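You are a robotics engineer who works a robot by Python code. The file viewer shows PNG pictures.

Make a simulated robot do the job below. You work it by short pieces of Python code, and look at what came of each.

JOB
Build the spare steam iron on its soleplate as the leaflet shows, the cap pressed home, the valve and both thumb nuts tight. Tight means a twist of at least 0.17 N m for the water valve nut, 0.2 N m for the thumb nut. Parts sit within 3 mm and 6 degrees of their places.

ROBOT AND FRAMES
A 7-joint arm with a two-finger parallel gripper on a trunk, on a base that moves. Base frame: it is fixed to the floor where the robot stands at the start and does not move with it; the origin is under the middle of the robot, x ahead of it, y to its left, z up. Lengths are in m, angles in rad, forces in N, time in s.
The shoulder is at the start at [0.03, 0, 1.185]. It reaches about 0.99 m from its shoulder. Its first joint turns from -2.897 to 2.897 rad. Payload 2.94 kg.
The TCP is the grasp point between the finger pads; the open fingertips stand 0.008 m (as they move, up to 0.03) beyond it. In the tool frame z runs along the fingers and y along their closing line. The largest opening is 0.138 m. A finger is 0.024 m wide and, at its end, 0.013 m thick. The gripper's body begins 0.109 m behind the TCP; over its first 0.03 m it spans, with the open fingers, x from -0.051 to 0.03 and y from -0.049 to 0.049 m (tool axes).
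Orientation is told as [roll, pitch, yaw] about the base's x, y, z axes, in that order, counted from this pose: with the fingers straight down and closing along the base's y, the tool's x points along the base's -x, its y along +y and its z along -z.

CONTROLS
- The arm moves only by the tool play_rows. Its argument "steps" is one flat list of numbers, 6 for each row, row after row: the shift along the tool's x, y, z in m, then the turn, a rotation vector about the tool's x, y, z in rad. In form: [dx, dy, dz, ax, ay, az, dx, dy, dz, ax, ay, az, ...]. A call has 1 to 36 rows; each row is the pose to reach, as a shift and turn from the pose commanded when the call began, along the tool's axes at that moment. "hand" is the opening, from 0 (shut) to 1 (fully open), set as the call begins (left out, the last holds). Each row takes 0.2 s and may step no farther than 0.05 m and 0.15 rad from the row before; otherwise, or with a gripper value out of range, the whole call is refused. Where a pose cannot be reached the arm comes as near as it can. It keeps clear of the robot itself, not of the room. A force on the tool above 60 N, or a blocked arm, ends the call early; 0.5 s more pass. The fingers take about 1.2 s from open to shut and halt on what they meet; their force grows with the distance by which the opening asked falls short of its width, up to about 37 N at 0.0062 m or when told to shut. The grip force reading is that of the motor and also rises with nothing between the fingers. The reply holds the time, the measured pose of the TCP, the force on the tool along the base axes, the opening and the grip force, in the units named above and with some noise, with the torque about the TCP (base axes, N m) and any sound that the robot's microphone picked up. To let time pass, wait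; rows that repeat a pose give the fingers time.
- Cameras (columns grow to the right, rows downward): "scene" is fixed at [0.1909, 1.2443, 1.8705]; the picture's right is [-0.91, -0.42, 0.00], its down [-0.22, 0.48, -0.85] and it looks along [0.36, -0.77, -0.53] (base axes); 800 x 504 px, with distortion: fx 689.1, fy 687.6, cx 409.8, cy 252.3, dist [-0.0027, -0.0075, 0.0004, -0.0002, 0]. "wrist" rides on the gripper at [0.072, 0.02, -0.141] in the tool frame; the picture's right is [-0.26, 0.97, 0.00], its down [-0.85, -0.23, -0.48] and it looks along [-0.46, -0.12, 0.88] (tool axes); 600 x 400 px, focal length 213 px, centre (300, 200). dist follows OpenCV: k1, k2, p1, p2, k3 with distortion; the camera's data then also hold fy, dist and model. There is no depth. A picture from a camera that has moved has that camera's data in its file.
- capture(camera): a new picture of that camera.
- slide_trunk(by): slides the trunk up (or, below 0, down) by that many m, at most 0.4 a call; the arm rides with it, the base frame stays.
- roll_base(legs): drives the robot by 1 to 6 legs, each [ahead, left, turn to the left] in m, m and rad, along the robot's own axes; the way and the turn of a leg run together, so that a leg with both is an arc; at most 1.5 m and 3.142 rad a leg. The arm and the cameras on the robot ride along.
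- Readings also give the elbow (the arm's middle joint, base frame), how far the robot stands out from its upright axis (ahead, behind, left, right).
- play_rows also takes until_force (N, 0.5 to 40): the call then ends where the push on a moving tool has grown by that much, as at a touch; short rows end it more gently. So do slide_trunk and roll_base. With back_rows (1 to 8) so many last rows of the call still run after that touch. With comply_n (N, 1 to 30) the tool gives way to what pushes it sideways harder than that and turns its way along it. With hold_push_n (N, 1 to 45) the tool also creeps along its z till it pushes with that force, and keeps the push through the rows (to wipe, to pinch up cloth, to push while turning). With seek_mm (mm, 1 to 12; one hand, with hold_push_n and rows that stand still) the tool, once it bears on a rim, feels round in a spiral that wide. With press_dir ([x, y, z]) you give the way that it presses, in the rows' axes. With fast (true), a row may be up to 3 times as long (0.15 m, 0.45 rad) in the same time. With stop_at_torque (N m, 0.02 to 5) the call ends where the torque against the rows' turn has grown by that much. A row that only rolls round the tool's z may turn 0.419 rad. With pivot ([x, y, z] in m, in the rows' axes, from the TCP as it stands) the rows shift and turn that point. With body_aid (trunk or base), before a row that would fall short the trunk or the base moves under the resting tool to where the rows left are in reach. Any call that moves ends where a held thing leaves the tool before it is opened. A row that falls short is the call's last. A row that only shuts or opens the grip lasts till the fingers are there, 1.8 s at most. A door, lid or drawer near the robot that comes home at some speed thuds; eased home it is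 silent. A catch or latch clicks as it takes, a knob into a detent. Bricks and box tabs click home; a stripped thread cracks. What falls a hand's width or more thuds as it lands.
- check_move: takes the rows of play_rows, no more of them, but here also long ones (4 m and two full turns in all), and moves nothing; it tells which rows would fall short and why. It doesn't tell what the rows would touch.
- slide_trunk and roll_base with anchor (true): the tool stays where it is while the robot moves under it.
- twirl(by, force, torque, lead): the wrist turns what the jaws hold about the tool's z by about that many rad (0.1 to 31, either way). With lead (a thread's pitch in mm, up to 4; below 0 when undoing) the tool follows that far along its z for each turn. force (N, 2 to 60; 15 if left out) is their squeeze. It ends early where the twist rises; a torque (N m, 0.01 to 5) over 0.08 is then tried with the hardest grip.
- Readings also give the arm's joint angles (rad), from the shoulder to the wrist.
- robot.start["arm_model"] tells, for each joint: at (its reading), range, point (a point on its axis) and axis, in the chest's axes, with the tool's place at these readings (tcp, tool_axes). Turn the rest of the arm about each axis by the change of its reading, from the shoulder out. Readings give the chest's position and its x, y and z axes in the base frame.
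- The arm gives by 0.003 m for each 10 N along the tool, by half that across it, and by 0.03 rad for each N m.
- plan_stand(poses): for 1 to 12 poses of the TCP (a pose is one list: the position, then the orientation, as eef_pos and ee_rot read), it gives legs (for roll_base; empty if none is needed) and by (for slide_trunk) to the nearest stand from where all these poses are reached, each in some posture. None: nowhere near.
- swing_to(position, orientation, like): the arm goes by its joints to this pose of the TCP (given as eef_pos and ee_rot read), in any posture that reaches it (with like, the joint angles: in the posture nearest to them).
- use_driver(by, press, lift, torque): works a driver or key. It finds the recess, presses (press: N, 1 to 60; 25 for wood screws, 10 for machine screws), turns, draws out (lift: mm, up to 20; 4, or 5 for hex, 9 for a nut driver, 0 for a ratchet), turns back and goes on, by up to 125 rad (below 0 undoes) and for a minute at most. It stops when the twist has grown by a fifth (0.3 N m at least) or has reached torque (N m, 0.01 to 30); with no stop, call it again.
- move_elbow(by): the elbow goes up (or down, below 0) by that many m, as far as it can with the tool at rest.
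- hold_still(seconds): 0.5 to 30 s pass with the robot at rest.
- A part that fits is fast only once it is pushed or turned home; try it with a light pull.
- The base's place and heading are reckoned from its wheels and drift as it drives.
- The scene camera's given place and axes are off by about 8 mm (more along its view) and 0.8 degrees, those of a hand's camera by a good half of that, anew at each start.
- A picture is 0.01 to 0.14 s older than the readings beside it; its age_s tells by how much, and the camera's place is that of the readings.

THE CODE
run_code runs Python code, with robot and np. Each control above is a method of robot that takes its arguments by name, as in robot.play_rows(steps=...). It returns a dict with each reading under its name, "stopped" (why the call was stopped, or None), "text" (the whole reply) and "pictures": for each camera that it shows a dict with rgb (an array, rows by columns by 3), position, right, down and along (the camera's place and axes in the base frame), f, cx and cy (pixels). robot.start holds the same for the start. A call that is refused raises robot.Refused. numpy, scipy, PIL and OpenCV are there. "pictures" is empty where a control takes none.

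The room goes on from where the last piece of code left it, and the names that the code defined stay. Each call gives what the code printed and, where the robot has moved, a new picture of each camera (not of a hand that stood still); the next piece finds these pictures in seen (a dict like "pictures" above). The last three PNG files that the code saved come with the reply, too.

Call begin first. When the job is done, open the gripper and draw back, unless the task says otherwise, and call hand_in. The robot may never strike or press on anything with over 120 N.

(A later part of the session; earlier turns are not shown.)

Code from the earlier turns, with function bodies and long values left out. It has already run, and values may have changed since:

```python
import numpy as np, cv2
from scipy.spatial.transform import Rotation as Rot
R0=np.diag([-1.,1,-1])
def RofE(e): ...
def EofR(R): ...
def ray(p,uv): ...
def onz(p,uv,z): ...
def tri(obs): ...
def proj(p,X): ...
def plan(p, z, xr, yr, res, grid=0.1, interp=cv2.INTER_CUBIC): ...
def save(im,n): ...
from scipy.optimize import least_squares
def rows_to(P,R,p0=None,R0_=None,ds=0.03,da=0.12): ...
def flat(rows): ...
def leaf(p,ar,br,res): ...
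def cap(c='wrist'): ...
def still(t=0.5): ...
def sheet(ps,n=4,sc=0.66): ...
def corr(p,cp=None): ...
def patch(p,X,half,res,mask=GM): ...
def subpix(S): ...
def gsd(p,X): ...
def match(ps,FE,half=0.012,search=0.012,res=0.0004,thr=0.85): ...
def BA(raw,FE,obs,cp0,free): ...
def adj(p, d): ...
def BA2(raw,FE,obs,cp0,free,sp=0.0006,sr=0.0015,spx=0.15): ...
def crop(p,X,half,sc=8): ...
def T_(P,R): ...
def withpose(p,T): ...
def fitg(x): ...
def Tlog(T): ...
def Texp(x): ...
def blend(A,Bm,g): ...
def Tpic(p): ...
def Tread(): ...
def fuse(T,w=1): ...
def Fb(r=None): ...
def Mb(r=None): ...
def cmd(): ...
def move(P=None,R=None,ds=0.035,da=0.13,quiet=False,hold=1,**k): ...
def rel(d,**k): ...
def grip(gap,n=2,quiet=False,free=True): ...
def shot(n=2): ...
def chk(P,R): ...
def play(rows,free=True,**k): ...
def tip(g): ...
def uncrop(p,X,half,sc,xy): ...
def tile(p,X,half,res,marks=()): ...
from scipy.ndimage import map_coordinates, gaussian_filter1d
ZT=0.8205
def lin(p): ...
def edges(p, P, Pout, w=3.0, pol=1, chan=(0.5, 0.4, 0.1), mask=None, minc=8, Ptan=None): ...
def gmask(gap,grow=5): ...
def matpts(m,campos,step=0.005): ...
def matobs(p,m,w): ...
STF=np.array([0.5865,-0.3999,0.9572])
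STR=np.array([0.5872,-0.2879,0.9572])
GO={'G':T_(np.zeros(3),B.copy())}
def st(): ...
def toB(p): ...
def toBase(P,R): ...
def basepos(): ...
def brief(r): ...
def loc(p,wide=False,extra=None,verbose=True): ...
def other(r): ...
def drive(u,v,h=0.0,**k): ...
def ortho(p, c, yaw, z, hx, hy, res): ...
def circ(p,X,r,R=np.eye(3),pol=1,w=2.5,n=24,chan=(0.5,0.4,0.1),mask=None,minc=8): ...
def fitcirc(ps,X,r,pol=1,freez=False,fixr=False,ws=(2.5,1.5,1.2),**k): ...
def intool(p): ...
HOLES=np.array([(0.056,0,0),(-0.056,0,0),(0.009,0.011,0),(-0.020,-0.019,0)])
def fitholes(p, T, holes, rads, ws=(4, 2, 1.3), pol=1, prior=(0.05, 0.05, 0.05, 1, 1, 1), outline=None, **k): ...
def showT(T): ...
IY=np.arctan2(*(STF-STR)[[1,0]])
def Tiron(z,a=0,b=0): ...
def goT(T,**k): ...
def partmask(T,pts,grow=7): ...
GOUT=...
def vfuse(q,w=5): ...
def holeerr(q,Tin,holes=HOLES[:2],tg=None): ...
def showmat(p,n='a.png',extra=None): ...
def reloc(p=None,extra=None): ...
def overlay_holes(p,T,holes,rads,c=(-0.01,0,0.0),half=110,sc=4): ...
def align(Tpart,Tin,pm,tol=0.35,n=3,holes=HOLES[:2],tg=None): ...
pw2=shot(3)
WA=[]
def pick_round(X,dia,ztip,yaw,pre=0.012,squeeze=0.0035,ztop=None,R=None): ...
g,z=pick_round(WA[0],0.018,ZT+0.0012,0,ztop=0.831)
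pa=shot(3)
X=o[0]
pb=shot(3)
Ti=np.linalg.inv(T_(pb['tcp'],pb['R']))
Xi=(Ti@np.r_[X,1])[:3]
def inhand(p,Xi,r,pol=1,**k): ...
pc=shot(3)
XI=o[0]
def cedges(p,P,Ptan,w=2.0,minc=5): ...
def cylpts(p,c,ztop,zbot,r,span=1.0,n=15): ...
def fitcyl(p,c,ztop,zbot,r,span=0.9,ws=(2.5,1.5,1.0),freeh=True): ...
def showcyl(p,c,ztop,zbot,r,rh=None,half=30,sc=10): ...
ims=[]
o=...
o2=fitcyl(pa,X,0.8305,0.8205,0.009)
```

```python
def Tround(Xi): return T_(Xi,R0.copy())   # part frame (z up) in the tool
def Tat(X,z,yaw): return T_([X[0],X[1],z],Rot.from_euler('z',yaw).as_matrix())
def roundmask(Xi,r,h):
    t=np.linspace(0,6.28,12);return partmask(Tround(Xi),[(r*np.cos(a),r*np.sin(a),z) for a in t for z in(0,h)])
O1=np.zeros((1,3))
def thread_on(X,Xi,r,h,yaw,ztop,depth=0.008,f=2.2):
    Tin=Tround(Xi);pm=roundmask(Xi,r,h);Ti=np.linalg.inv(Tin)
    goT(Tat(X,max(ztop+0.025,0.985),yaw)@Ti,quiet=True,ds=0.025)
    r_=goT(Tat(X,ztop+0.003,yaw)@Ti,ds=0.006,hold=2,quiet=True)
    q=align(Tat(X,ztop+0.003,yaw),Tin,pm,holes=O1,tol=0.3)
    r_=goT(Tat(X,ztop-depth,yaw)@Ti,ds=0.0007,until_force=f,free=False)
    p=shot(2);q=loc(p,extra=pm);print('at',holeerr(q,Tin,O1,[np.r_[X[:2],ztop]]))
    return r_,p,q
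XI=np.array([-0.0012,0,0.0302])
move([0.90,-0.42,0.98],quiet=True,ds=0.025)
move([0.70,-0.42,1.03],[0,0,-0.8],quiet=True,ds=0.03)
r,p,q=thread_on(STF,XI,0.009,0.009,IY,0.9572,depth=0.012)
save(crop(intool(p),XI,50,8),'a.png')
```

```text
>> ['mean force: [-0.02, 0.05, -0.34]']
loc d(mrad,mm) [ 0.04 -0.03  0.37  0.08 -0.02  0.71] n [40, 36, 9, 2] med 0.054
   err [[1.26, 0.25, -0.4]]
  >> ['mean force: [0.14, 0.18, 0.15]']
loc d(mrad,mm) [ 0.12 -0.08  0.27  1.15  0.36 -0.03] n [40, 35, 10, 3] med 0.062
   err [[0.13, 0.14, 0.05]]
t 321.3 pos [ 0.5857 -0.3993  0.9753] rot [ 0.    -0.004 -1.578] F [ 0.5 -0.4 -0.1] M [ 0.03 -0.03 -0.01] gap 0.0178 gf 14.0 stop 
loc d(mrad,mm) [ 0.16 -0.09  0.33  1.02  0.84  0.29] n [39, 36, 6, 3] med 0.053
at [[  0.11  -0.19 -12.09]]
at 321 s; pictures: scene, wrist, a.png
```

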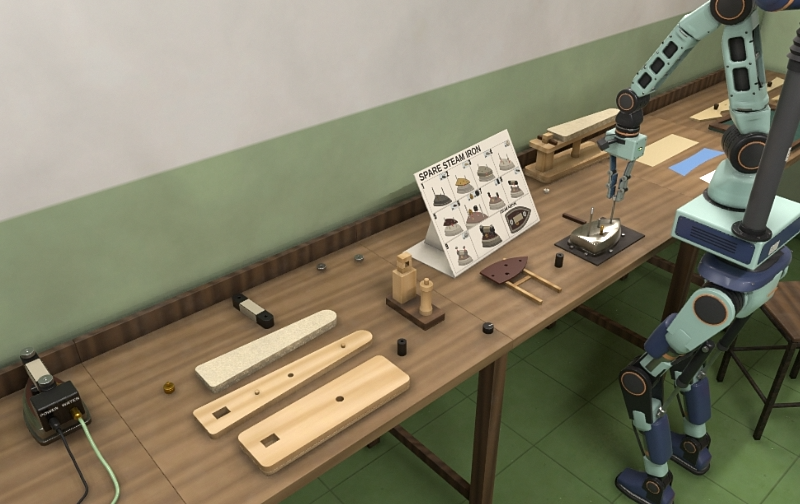

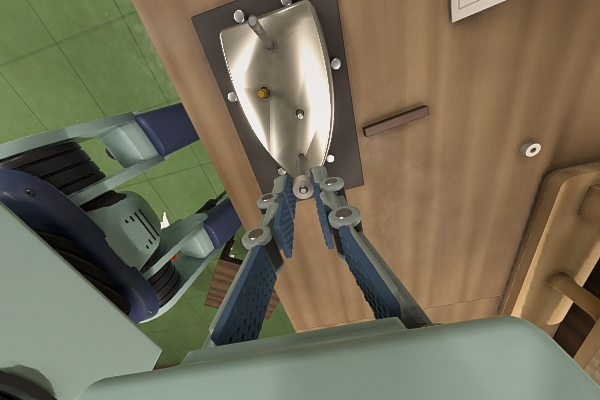

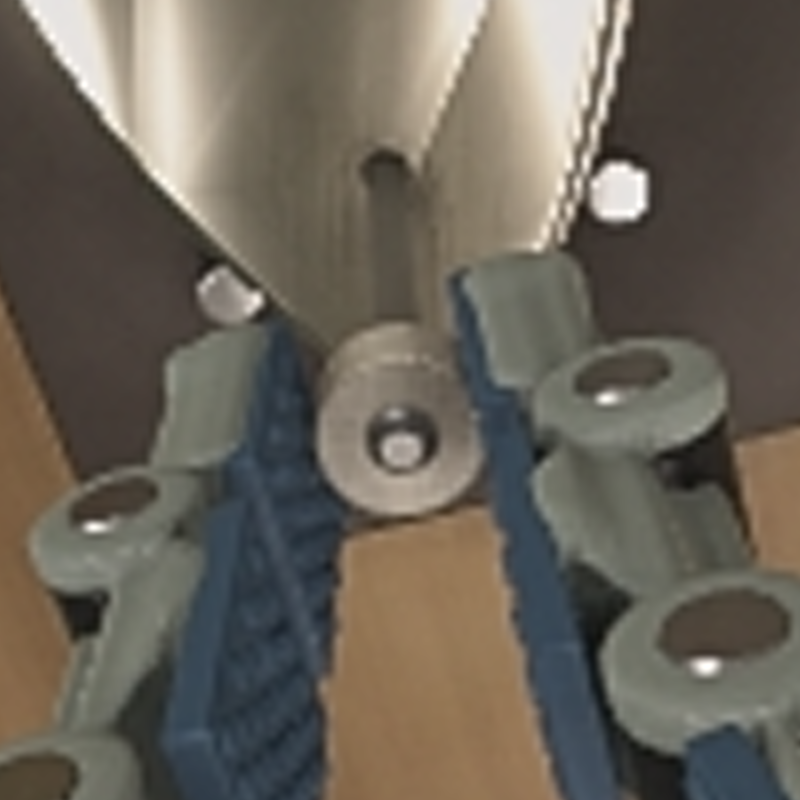

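```python
def slide_down(X,Xi,r,h,yaw,zrest,f=3):
    Tin=Tround(Xi);pm=roundmask(Xi,r,h);Ti=np.linalg.inv(Tin)
    r_=goT(Tat(X,zrest+0.005,yaw)@Ti,ds=0.003,until_force=f,free=False)
    if not r_['stopped']: r_=goT(Tat(X,zrest-0.004,yaw)@Ti,ds=0.0008,until_force=f,free=False)
    p=shot(2);q=loc(p,extra=pm);e=holeerr(q,Tin,O1,[np.r_[X[:2],zrest]]);print('rest err',e)
    return e[0]
vfuse(q)
e=slide_down(STF,XI,0.009,0.009,IY,0.865)
if abs(e[2])<1.5:
    grip(0.030,n=3)
    rel([0,0,0.125],ds=0.012,hold=1)
    p=shot(2);save(crop(p,[0.586,-0.38,0.87],70,6),'a.png')
    move([0.72,-0.45,1.02],[0,0,-0.7],quiet=True)
    move([0.887,-0.488,0.93],[0,0,0],quiet=True)
    g,z=pick_round(WA[1],0.018,ZT+0.0012,0,ztop=0.831)
    pa=shot(3);o=fitcyl(pa,WA[1],0.8297,0.8205,0.009,ws=(4,2,1));print(o);X=o[0]
    save(showcyl(pa,X,0.8297,0.8205,0.009,0.0035),'b.png')
```

```text
t 326.9 pos [ 0.5859 -0.3983  0.9007] rot [ 0.    -0.004 -1.578] F [ 0.4  0.7 -0.7] M [0.01 0.01 0.01] gap 0.0178 gf 13.8 stop 
t 328.9 pos [ 0.5851 -0.399   0.8962] rot [ 0.    -0.004 -1.578] F [-0.1  1.  -0.4] M [-0.03  0.01  0.  ] gap 0.0178 gf 14.2 stop stopped in row 7: the force on the tool changed by as much as was aske
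loc d(mrad,mm) [ 0.19 -0.06  1.38  1.08  0.17  0.4 ] n [34, 35, 0, 0] med 0.051
rest err [[-0.06 -1.06  1.49]]
  >> ['mean force: [0.04, -0.19, -0.19]']
t 329.8 pos [ 0.5851 -0.399   0.8962] rot [ 0.    -0.004 -1.578] F [-0.6  0.3 -0.5] M [-0.01  0.03  0.  ] gap 0.0302 gf 0.1 stop 
t 332.4 pos [ 0.5856 -0.3988  1.0214] rot [ 0.002 -0.004 -1.578] F [ 0.2  0.2 -0.2] M [-0.04 -0.01  0.  ] gap 0.0302 gf 0.0 stop 
  >> ['mean force: [-0.25, 0.31, -0.09]']
  >> ['mean force: [0.05, 0.3, -0.57]']
(array([ 0.8868, -0.4891, -0.0001]), 0.045, 30)
at 338 s; pictures: scene, wrist, a.png, b.png
```

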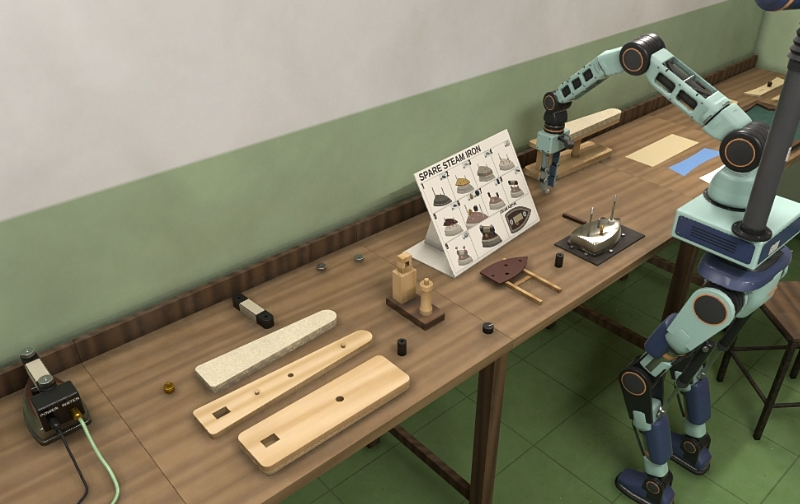

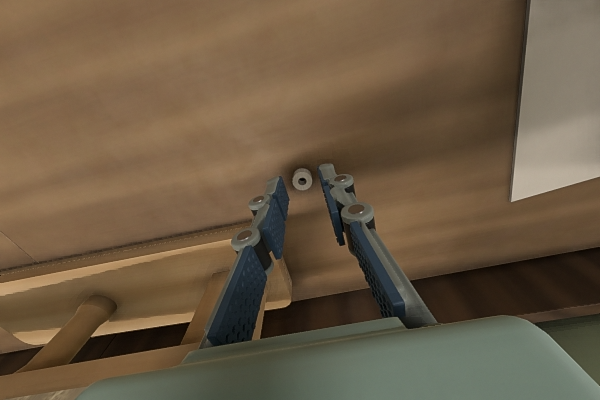

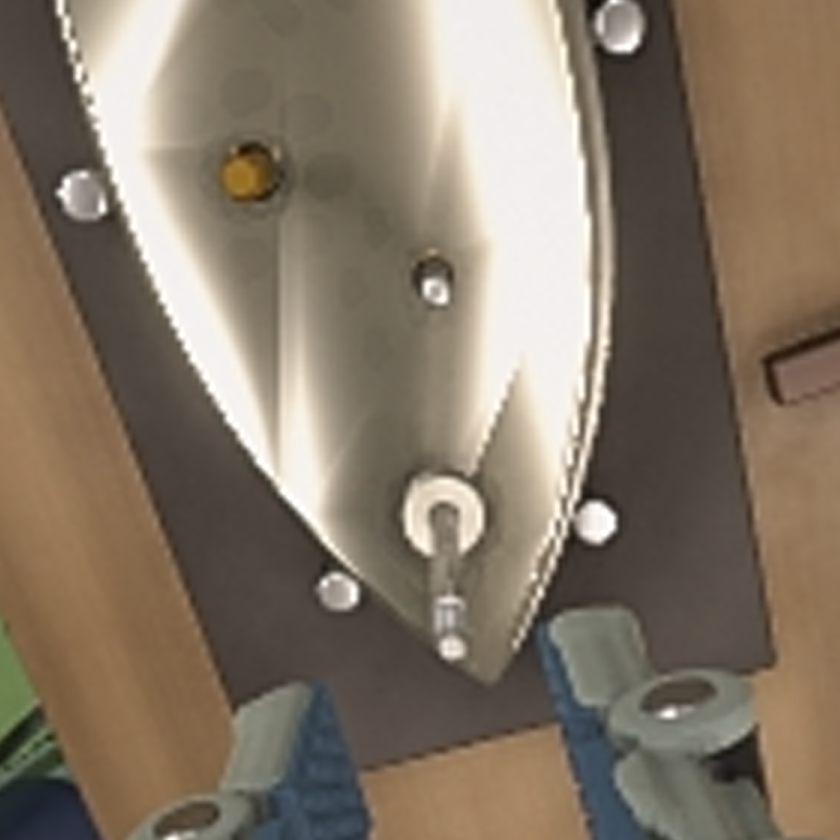

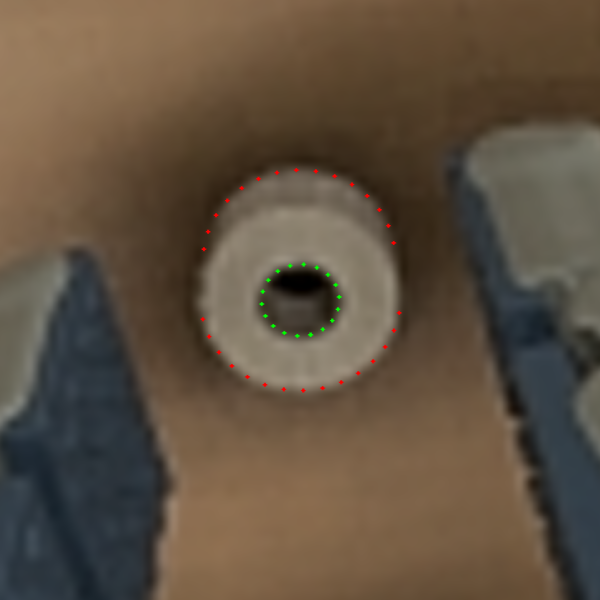

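```python
def grab(X,dia,z,ztop,squeeze=0.0035,zbot=ZT,span=0.9):
    r=move([X[0],X[1],z],ds=0.003,until_force=3)
    if r['stopped']: raise Exception('touched on the way down')
    grip(dia-squeeze,n=4)
    pb=shot(3);zt=0.5*(pb['tcp'][2]+cmd()[0][2])
    o=fitcyl(intool(pb),[0,0],zt-ztop,zt-zbot,dia/2,span=span);print(o,zt)
    rel([0,0,0.03],ds=0.006,hold=2)
    pc=shot(3);o=fitcyl(intool(pc),o[0],zt-ztop,zt-zbot,dia/2,span=span);print(o)
    return np.array([o[0][0],o[0][1],zt-zbot]),np.hstack([showcyl(intool(x),o[0],zt-ztop,zt-zbot,dia/2,0.0035) for x in (pb,pc)])
XI,im=grab(X,0.018,z,0.8297);save(im,'b.png');print(XI)
move([0.85,-0.47,0.98],quiet=True,ds=0.025)
move([0.68,-0.38,1.03],[0,0,-0.8],quiet=True,ds=0.03)
r,p,q=thread_on(STR,XI,0.009,0.009,IY,0.9572,depth=0.012)
save(crop(intool(p),XI,50,8),'a.png')
```

```text
t 339.6 pos [ 0.8872 -0.4895  0.8508] rot [-0.002  0.001  0.   ] F [-0.1  0.1  0.8] M [-0.02  0.    0.  ] gap 0.0302 gf 0.1 stop 
  >> ['mean force: [0.01, -0.08, 0.19]']
t 340.8 pos [ 0.8861 -0.4897  0.8513] rot [-0.002  0.001  0.   ] F [-0.6  0.5  0.2] M [0.04 0.03 0.01] gap 0.018 gf 17.5 stop 
(array([-0.0011, -0.0002,  0.0004]), 0.12, 30) 0.8509294217603336
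  >> ['mean force: [0.19, -0.15, 0.02]']
t 342.5 pos [ 0.8863 -0.4887  0.8802] rot [-0.002  0.001  0.   ] F [-0.3 -0.   0.3] M [ 0.03 -0.03  0.02] gap 0.018 gf 17.9 stop 
(array([-0.0013, -0.0003, -0.0002]), 0.077, 26)
[-0.0013 -0.0003  0.0304]
  >> ['mean force: [0.2, 0.37, -0.36]']
loc d(mrad,mm) [ 0.3  -0.16  0.72  1.07  0.24 -0.67] n [28, 15, 26, 7] med 0.072
   err [[0.54, -0.44, -0.13]]
  >> ['mean force: [-0.24, -0.24, -0.13]']
loc d(mrad,mm) [ 0.28 -0.09  0.78  0.08  0.34 -0.14] n [27, 15, 26, 7] med 0.068
   err [[-0.26, 0.22, -0.15]]
t 354.9 pos [ 0.5876 -0.2868  0.975 ] rot [ 0.005  0.005 -1.577] F [-1.5  0.5  0.5] M [0.   0.   0.01] gap 0.018 gf 17.5 stop 
loc d(mrad,mm) [ 0.29 -0.17  0.13  0.8   0.56  0.03] n [26, 15, 26, 7] med 0.074
at [[  0.84   0.01 -11.93]]
at 355 s; pictures: scene, wrist, b.png, a.png
```

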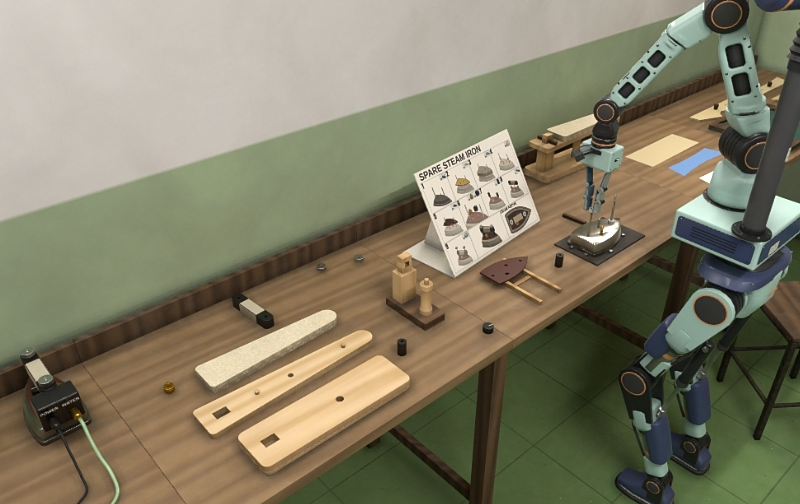

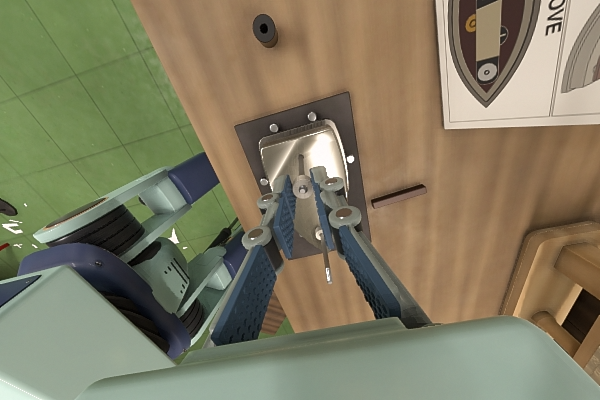

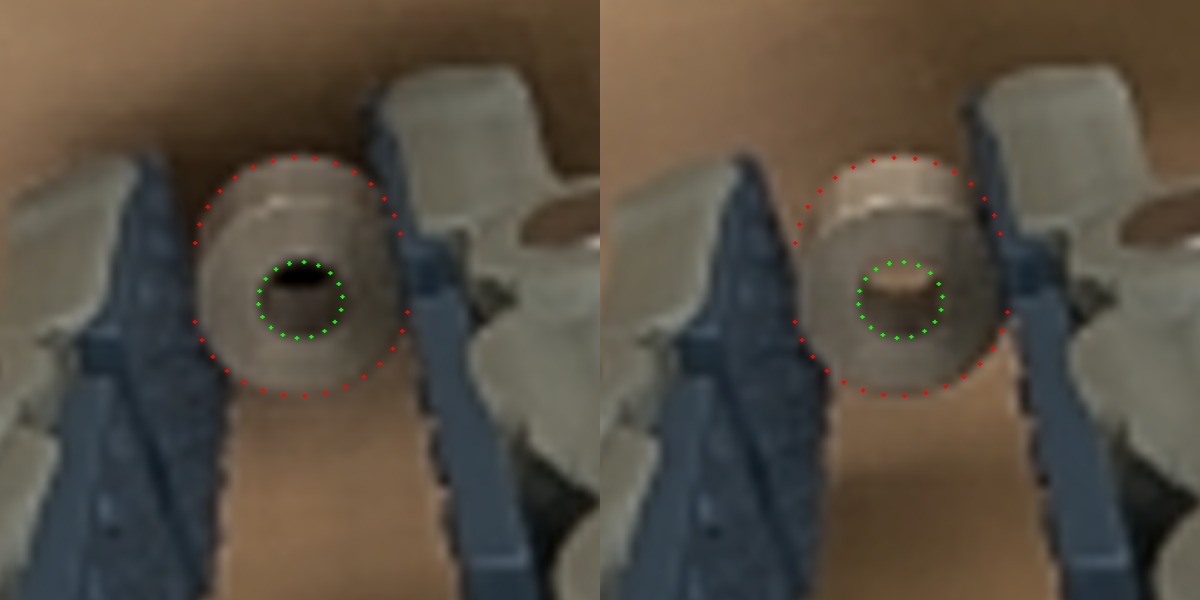

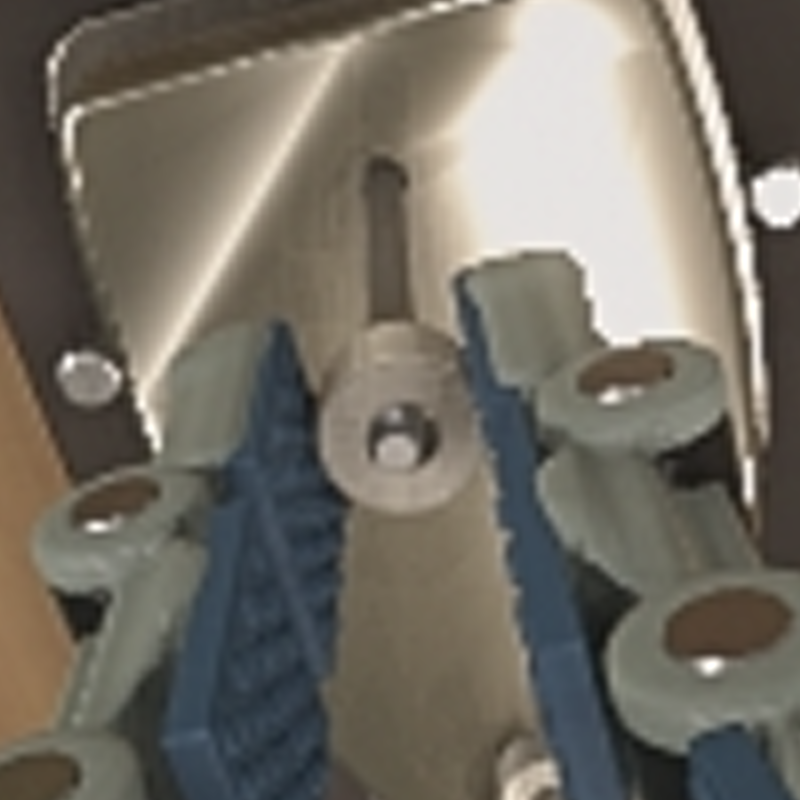

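```python
vfuse(q)
e=slide_down(STR,XI,0.009,0.009,IY,0.865)
if abs(e[2])<2.0:
    grip(0.030,n=3)
    rel([0,0,0.12],ds=0.012,hold=1)
    grip(0.1382,n=2,quiet=True)
    V=[]
    for P,e_ in [([0.59,-0.30,1.0],[0,0,-1.57]),([0.60,-0.34,1.0],[0,0,0]),([0.66,-0.34,1.0],[0,0,0]),([0.59,-0.36,1.0],[0,0,1.2])]:
        move(P,e_,quiet=True,hold=2);q=loc(shot(3));vfuse(q);V.append(q)
    for S in (STF,STR): print(fitcirc(V,[S[0],S[1],0.874],0.009,pol=0,freez=True,fixr=True))
    save(np.vstack([np.hstack([tile(p,[S[0],S[1],0.874],0.02,0.0001,[(0,0,0.009,(255,0,0))]) for p in V]) for S in(STF,STR)]),'a.png')
```

```text
t 360.5 pos [ 0.587  -0.2869  0.9011] rot [ 0.001 -0.004 -1.577] F [0.2 0.3 0.2] M [-0.02  0.04 -0.02] gap 0.018 gf 17.5 stop 
t 362.8 pos [ 0.5863 -0.2859  0.8963] rot [ 0.001 -0.004 -1.577] F [-0.4  1.   0.6] M [ 0.03  0.01 -0.02] gap 0.018 gf 17.8 stop stopped in row 9: the force on the tool changed by as much as was aske
loc d(mrad,mm) [ 1.18 -0.16  0.56  0.94  0.01 -0.17] n [22, 15, 26, 7] med 0.054
rest err [[-0.55  0.13  0.84]]
  >> ['mean force: [-0.06, -0.32, 0.23]']
t 363.7 pos [ 0.5863 -0.2859  0.8963] rot [ 0.001 -0.004 -1.577] F [ 0.1 -0.3 -0.5] M [-0.    0.03  0.01] gap 0.0303 gf 0.1 stop 
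t 366.3 pos [ 0.5869 -0.2863  1.018 ] rot [ 0.003 -0.002 -1.577] F [ 0.6 -1.3 -0.2] M [-0.04  0.02  0.  ] gap 0.0303 gf 0.0 stop 
  >> ['mean force: [-0.04, 0.01, -0.16]']
  >> ['mean force: [0.11, 0.01, -0.46]']
loc d(mrad,mm) [ 0.44 -0.16  0.78  0.7   0.46 -0.29] n [44, 44, 26, 25] med 0.065
  >> ['mean force: [-0.03, -0.24, -0.24]']
loc d(mrad,mm) [ 0.05 -0.07  0.87  0.81  0.49  0.1 ] n [44, 44, 26, 26] med 0.055
  >> ['mean force: [0.66, -0.62, 0.12]']
loc d(mrad,mm) [ 0.03 -0.11  1.15  0.79  0.16  0.21] n [44, 33, 24, 26] med 0.053
  >> ['mean force: [-0.42, -0.25, -0.05]']
loc d(mrad,mm) [ 0.03 -0.08  2.39  1.74 -0.07 -0.11] n [44, 44, 25, 26] med 0.042
(array([ 0.5862, -0.4004,  0.8747]), np.float64(0.009000248727308927), 0.11764934265118812, 90)
(array([ 0.5867, -0.288 ,  0.8748]), np.float64(0.008999835186990058), 0.08757768899646376, 91)
at 375 s; pictures: scene, wrist, a.png
```

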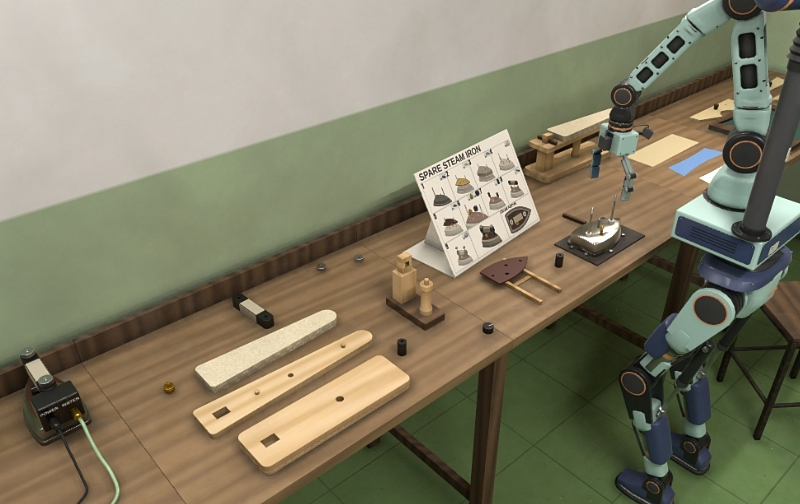

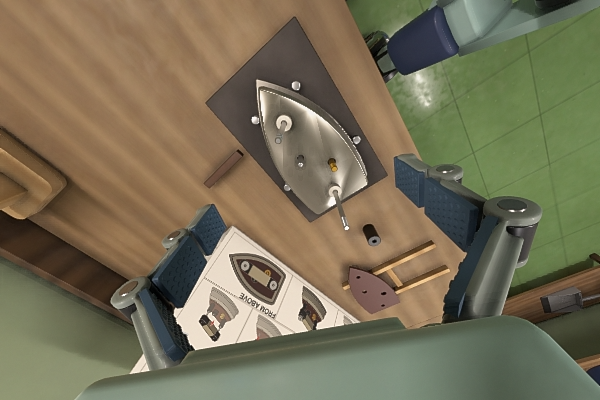

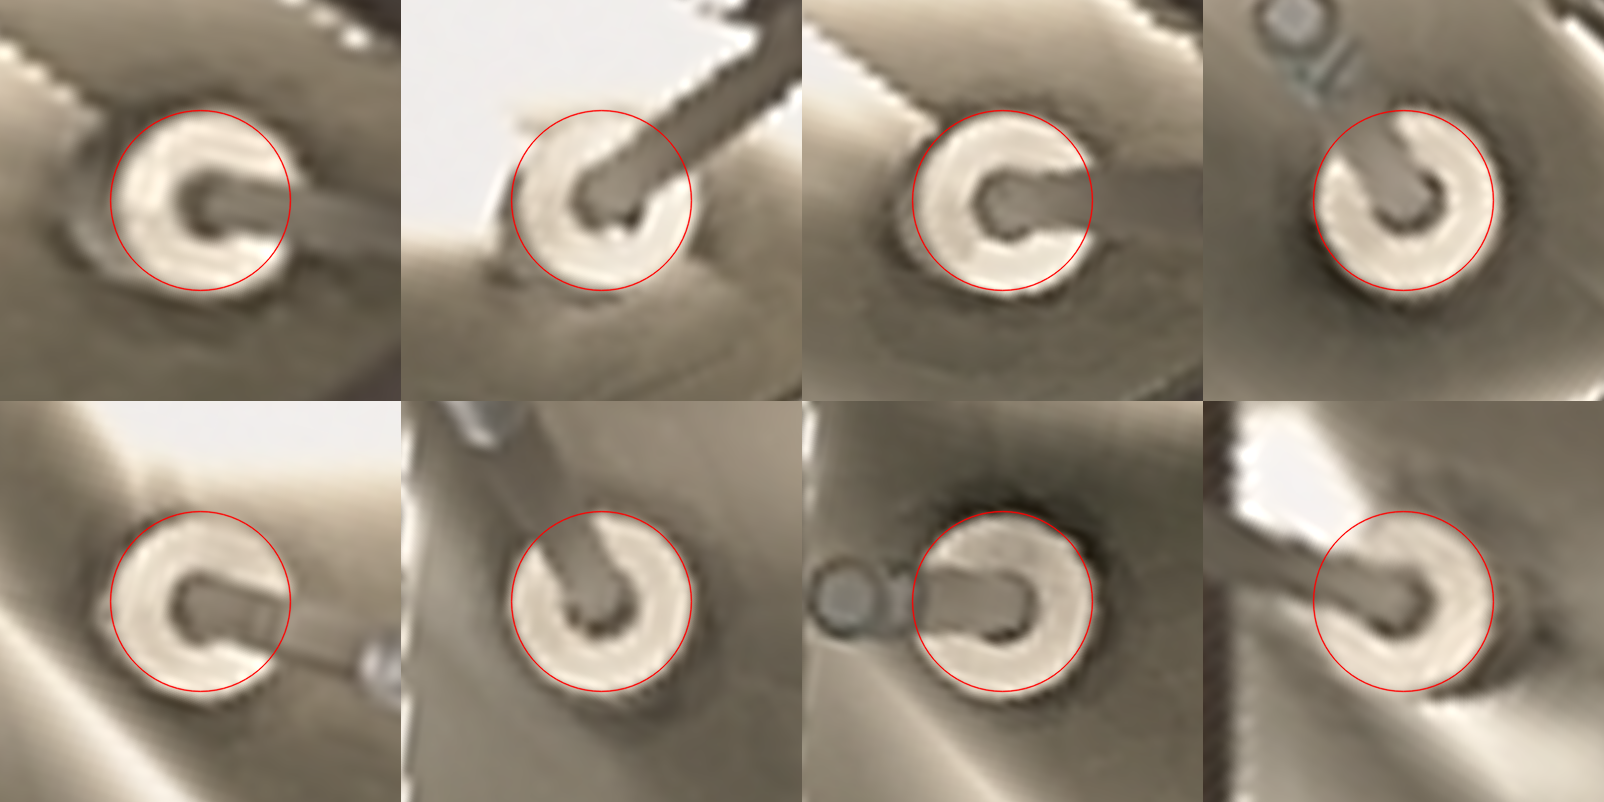

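```python
def reG(q,p):
    Dl=T_(q['tcp'],q['R'])@np.linalg.inv(T_(p['tcp'],p['R']));return Dl
GO['G']=T_([0.0009,0.0003,0],np.eye(3))@GO['G']
move([0.60,-0.20,1.03],[0,0,0],quiet=True)
grip(0.11,n=1,quiet=True)
move([0.60,-0.03,0.94],[0,0,0],hold=2,quiet=True);pm1=shot(3)
move([0.65,-0.0,0.94],[0,0,-1.57],hold=2,quiet=True)
move([0.655,-0.0,0.90],[0,0,-1.57],hold=2);pm2=shot(3)
PR=np.array([0.0035,0.0035,0.0042,0.0053])
Tp=T_([0.659,-0.0255,0.837],Rot.from_euler('z',-1.56).as_matrix())
for p in (pm1,pm2):
    Tp_,r,e,n=fitholes(p,Tp,HOLES,PR,prior=(0.01,0.01,0.01,0.02,0.02,0.1),ws=(5,3,2,1.3),minc=4);print(Tp_[:3,3],Rot.from_matrix(Tp_[:3,:3]).as_euler('xyz'),r,e,n)
py=Rot.from_matrix(Tp_[:3,:3]).as_euler('xyz')[2]
save(np.hstack([ortho(p,Tp_[:3,3],py,Tp_[2,3],0.11,0.10,0.00025)[0] for p in (pm1,pm2)]),'a.png')
save(crop(pm1,[0.63,-0.02,0.83],110,5),'b.png')
```

```text
>> ['mean force: [-0.08, 0.11, 0.07]']
  >> ['mean force: [0.77, 0.08, -0.1]']
  >> ['mean force: [-0.01, -0.17, 0.14]']
  >> ['mean force: [0.5, 0.05, -0.29]']
t 384.7 pos [ 0.6566 -0.0005  0.9009] rot [-0.004  0.003 -1.572] F [-0.6  0.1  0.3] M [-0.04 -0.02 -0.01] gap 0.11 gf 0.0 stop 
[ 0.6609 -0.0217  0.8374] [-0.0109  0.0015 -1.5767] [0.0038 0.0038 0.0044 0.0054] 0.08599408154524675 [24, 24, 24, 24]
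[ 0.6597 -0.0223  0.8372] [ 0.0052 -0.0017 -1.5779] [0.0039 0.0038 0.0047 0.0057] 0.07408686288664498 [24, 24, 24, 24]
at 385 s; pictures: scene, wrist, a.png, b.png
```

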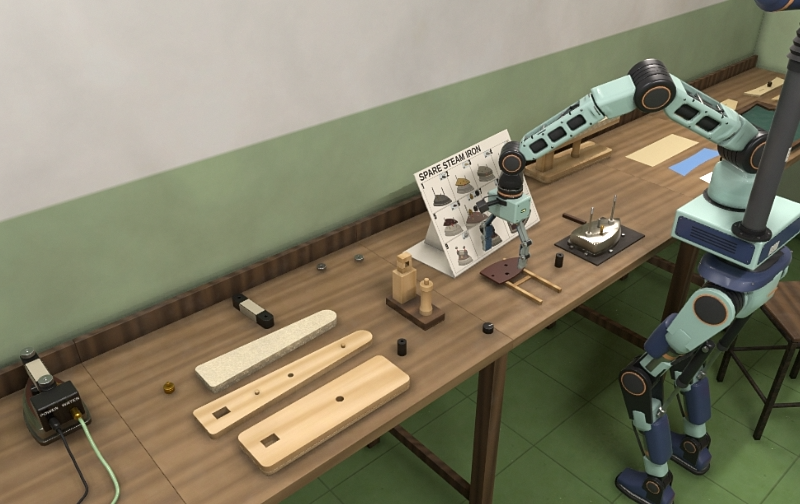

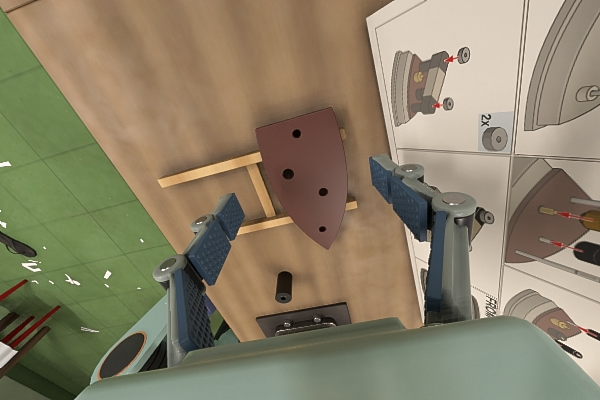

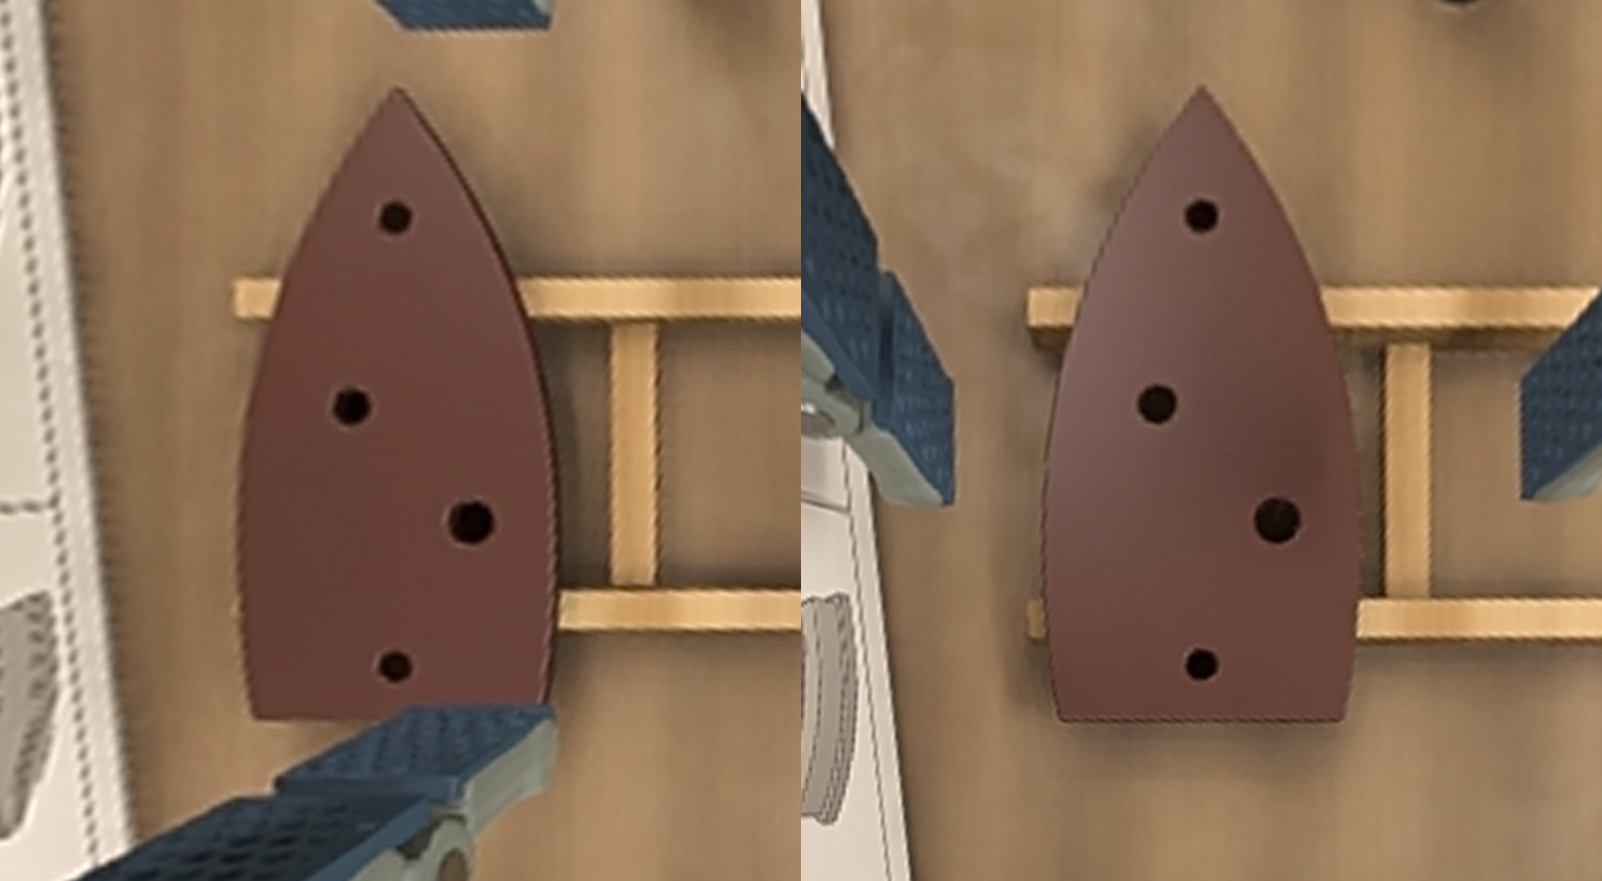

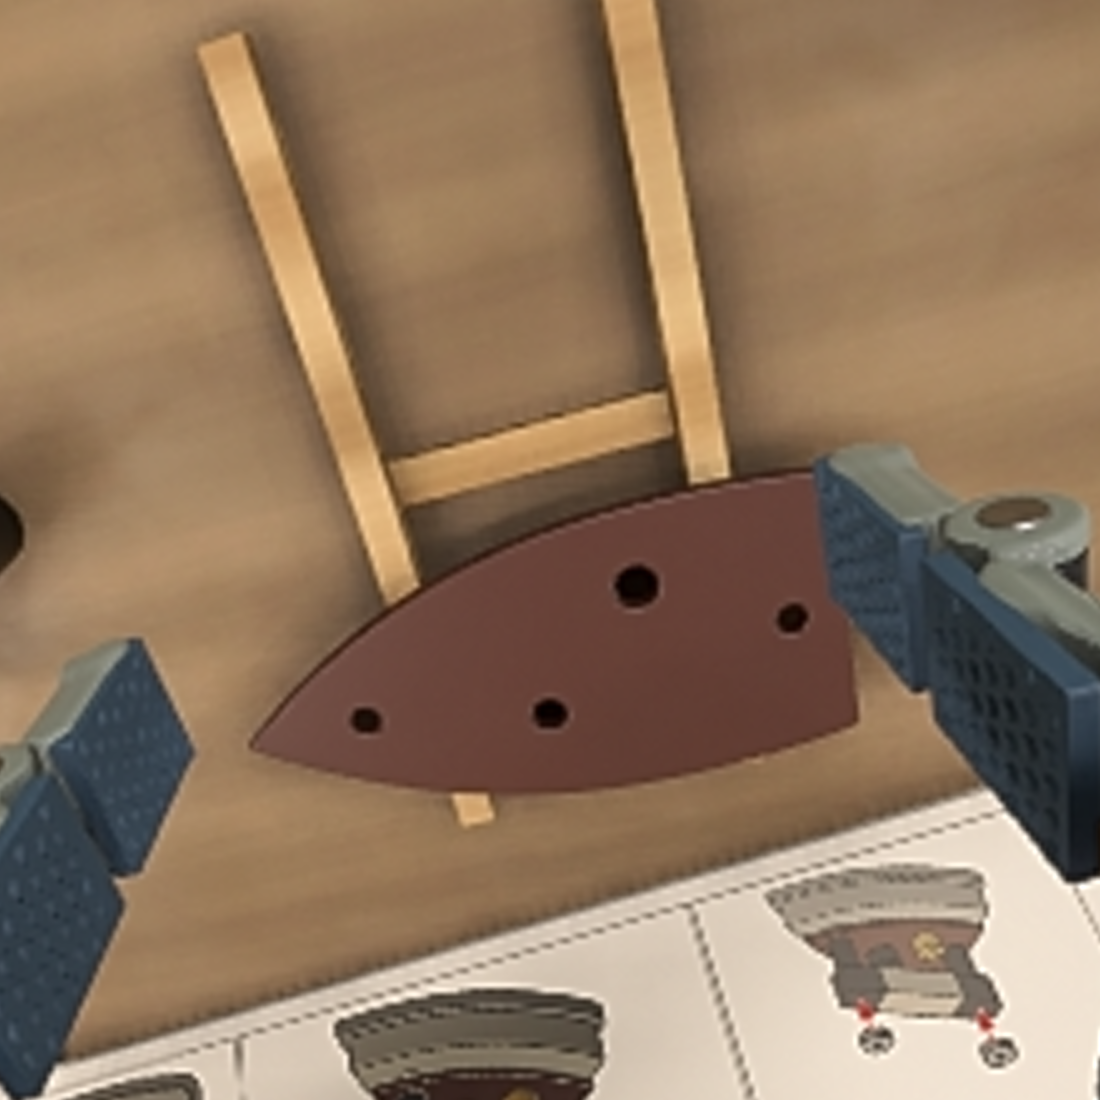

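```python
PR=np.array([0.0038,0.0038,0.0046,0.0056])
gp=(Tp_@np.array([-0.021,0,0,1]))[:3]
grip(0.091,n=2,quiet=True)
move([gp[0],gp[1],0.872],[0,0,py],ds=0.01,quiet=True)
r=move([gp[0],gp[1],0.857],ds=0.002,until_force=2.5)
if not r['stopped']:
    grip(0.0742,n=4)
    p=shot(3)
    TH_,r_,e,n=fitholes(intool(p),np.linalg.inv(T_(p['tcp'],p['R']))@Tp_,HOLES,PR,minc=4);print(showT(TH_),r_,e,n)
    rel([0,0,0.025],ds=0.004,hold=3)
    p2=shot(3)
    T2,r_,e,n=fitholes(intool(p2),TH_,HOLES,PR,minc=4);print(showT(T2),r_,e,n)
    save(np.hstack([overlay_holes(x,TH_,HOLES,PR,half=100,sc=4) for x in (p,p2)]),'a.png')
```

```text
>> ['mean force: [0.01, -0.02, 0.11]']
t 388.8 pos [ 0.6602 -0.001   0.8561] rot [-0.005 -0.    -1.58 ] F [-0.3  0.6 -0.3] M [-0.03  0.03  0.  ] gap 0.091 gf 0.1 stop 
  >> ['mean force: [0.07, -0.05, 0.19]']
t 390.2 pos [ 0.6606 -0.0013  0.8563] rot [-0.004 -0.002 -1.58 ] F [-0.1 -0.7 -0.2] M [ 0.02 -0.    0.04] gap 0.0799 gf 28.6 stop 
[-19.27  -0.16  20.17   0.93  -0.12   0.06] [0.0039 0.004  0.0048 0.0057] 0.057403748240099306 [24, 23, 24, 24]
  >> ['mean force: [-0.26, -0.14, -0.62]']
t 392.3 pos [ 0.6599 -0.0015  0.8822] rot [-0.003 -0.001 -1.579] F [ 0.3  0.5 -0.4] M [ 0.05  0.04 -0.02] gap 0.0799 gf 28.8 stop 
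[-19.46  -0.15  20.85   1.51  -2.2    0.4 ] [0.0025 0.0044 0.0048 0.0061] 0.1263015472466758 [19, 24, 24, 20]
at 392 s; pictures: scene, wrist, a.png
```

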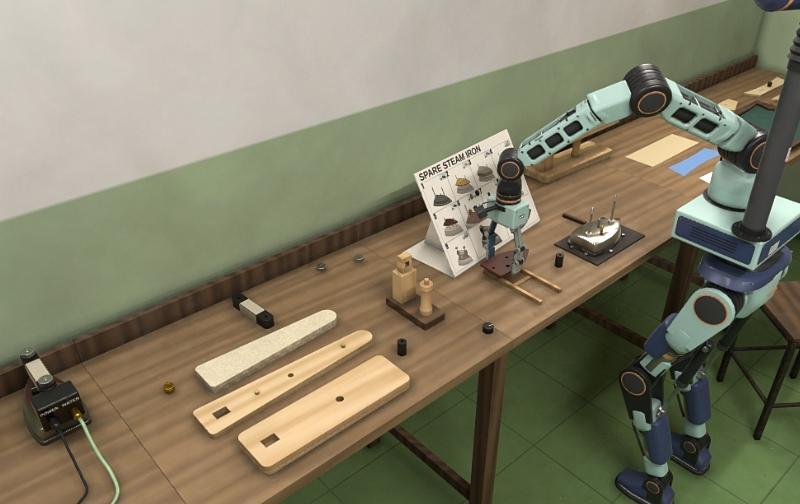

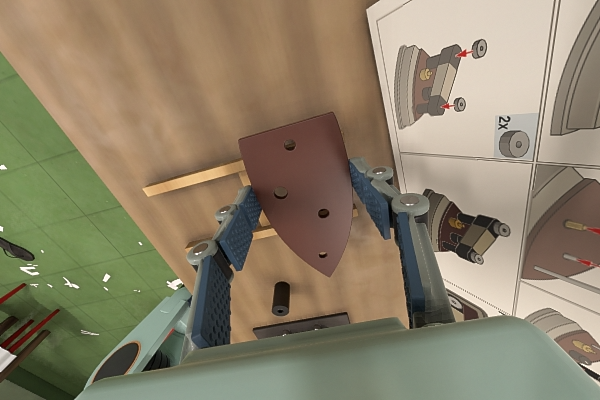

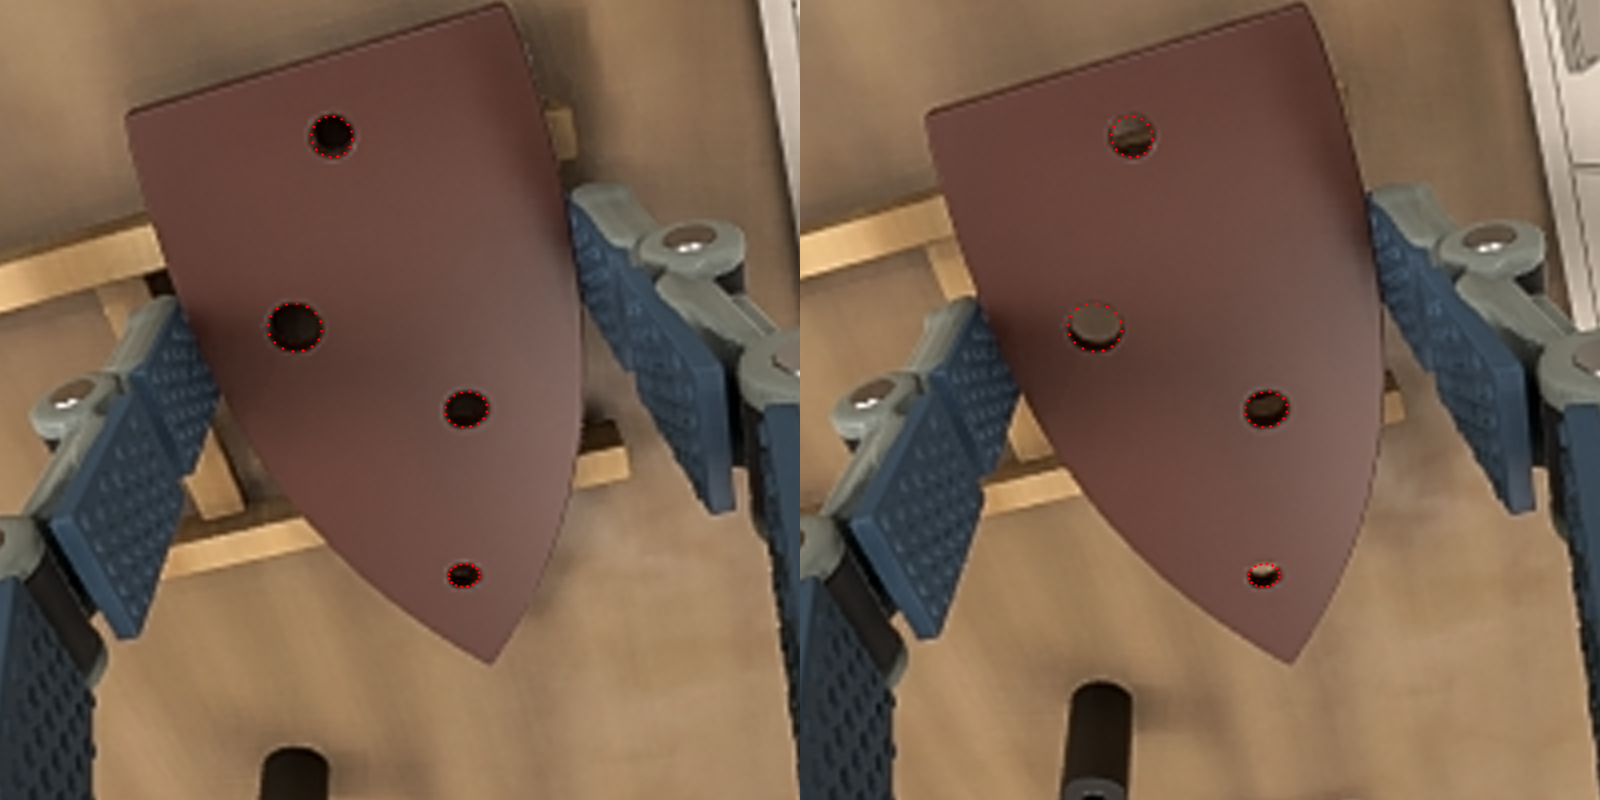

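```python
Tl=T_(Tp_[:3,3],Rot.from_euler('z',py).as_matrix())
TH_,r_,e,n=fitholes(intool(p),np.linalg.inv(T_(p['tcp'],p['R']))@Tl,HOLES,PR,minc=4,prior=(0.01,0.01,0.002,0.001,0.002,0.1));print(showT(TH_),r_,e,n)
POUT=[(a*0.93,b_*0.92,z) for a,b_,_ in GOUT for z in(0,-0.005)];pm=partmask(TH_,POUT)
move([0.62,-0.02,1.02],ds=0.025,quiet=True)
goT(Tiron(0.995)@np.linalg.inv(TH_),ds=0.025,quiet=True)
r=goT(Tiron(0.9655)@np.linalg.inv(TH_),ds=0.006,hold=2,quiet=True)
q=align(Tiron(0.9655),TH_,pm,tol=0.45)
r=goT(Tiron(0.950)@np.linalg.inv(TH_),ds=0.0007,until_force=2.2,free=False)
p2=shot(3);q=loc(p2,extra=pm);print(holeerr(q,TH_))
save(overlay_holes(p2,TH_,HOLES,PR,half=100,sc=5),'a.png')
```

```text
[-19.22  -0.13  20.06   0.27  -0.06   0.02] [0.0039 0.004  0.0048 0.0057] 0.058353673368976504 [24, 23, 24, 24]
  >> ['mean force: [-0.28, 0.22, -1.14]']
loc d(mrad,mm) [ 0.12 -0.17  0.52  0.68  0.38 -0.2 ] n [21, 10, 26, 2] med 0.05
   err [[-0.05, -0.77, -0.0], [-0.02, -0.78, -0.24]]
  >> ['mean force: [-0.14, -0.35, -0.58]']
loc d(mrad,mm) [ 0.05 -0.03  0.6   0.05  0.15 -0.83] n [20, 9, 26, 2] med 0.053
   err [[-0.2, -0.17, 0.44], [-0.12, -0.17, 0.25]]
t 404.4 pos [ 0.5861 -0.3248  0.9702] rot [-0.009  0.004 -1.579] F [-0.2  0.2 -0.5] M [ 0.   -0.01  0.02] gap 0.0799 gf 28.1 stop 
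loc d(mrad,mm) [ 0.02 -0.14  0.81  0.22  0.14 -0.2 ] n [20, 9, 26, 3] med 0.061
[[-0.65 -0.42 -7.39]
 [-0.53 -0.43 -7.04]]
at 404 s; pictures: scene, wrist, a.png
```

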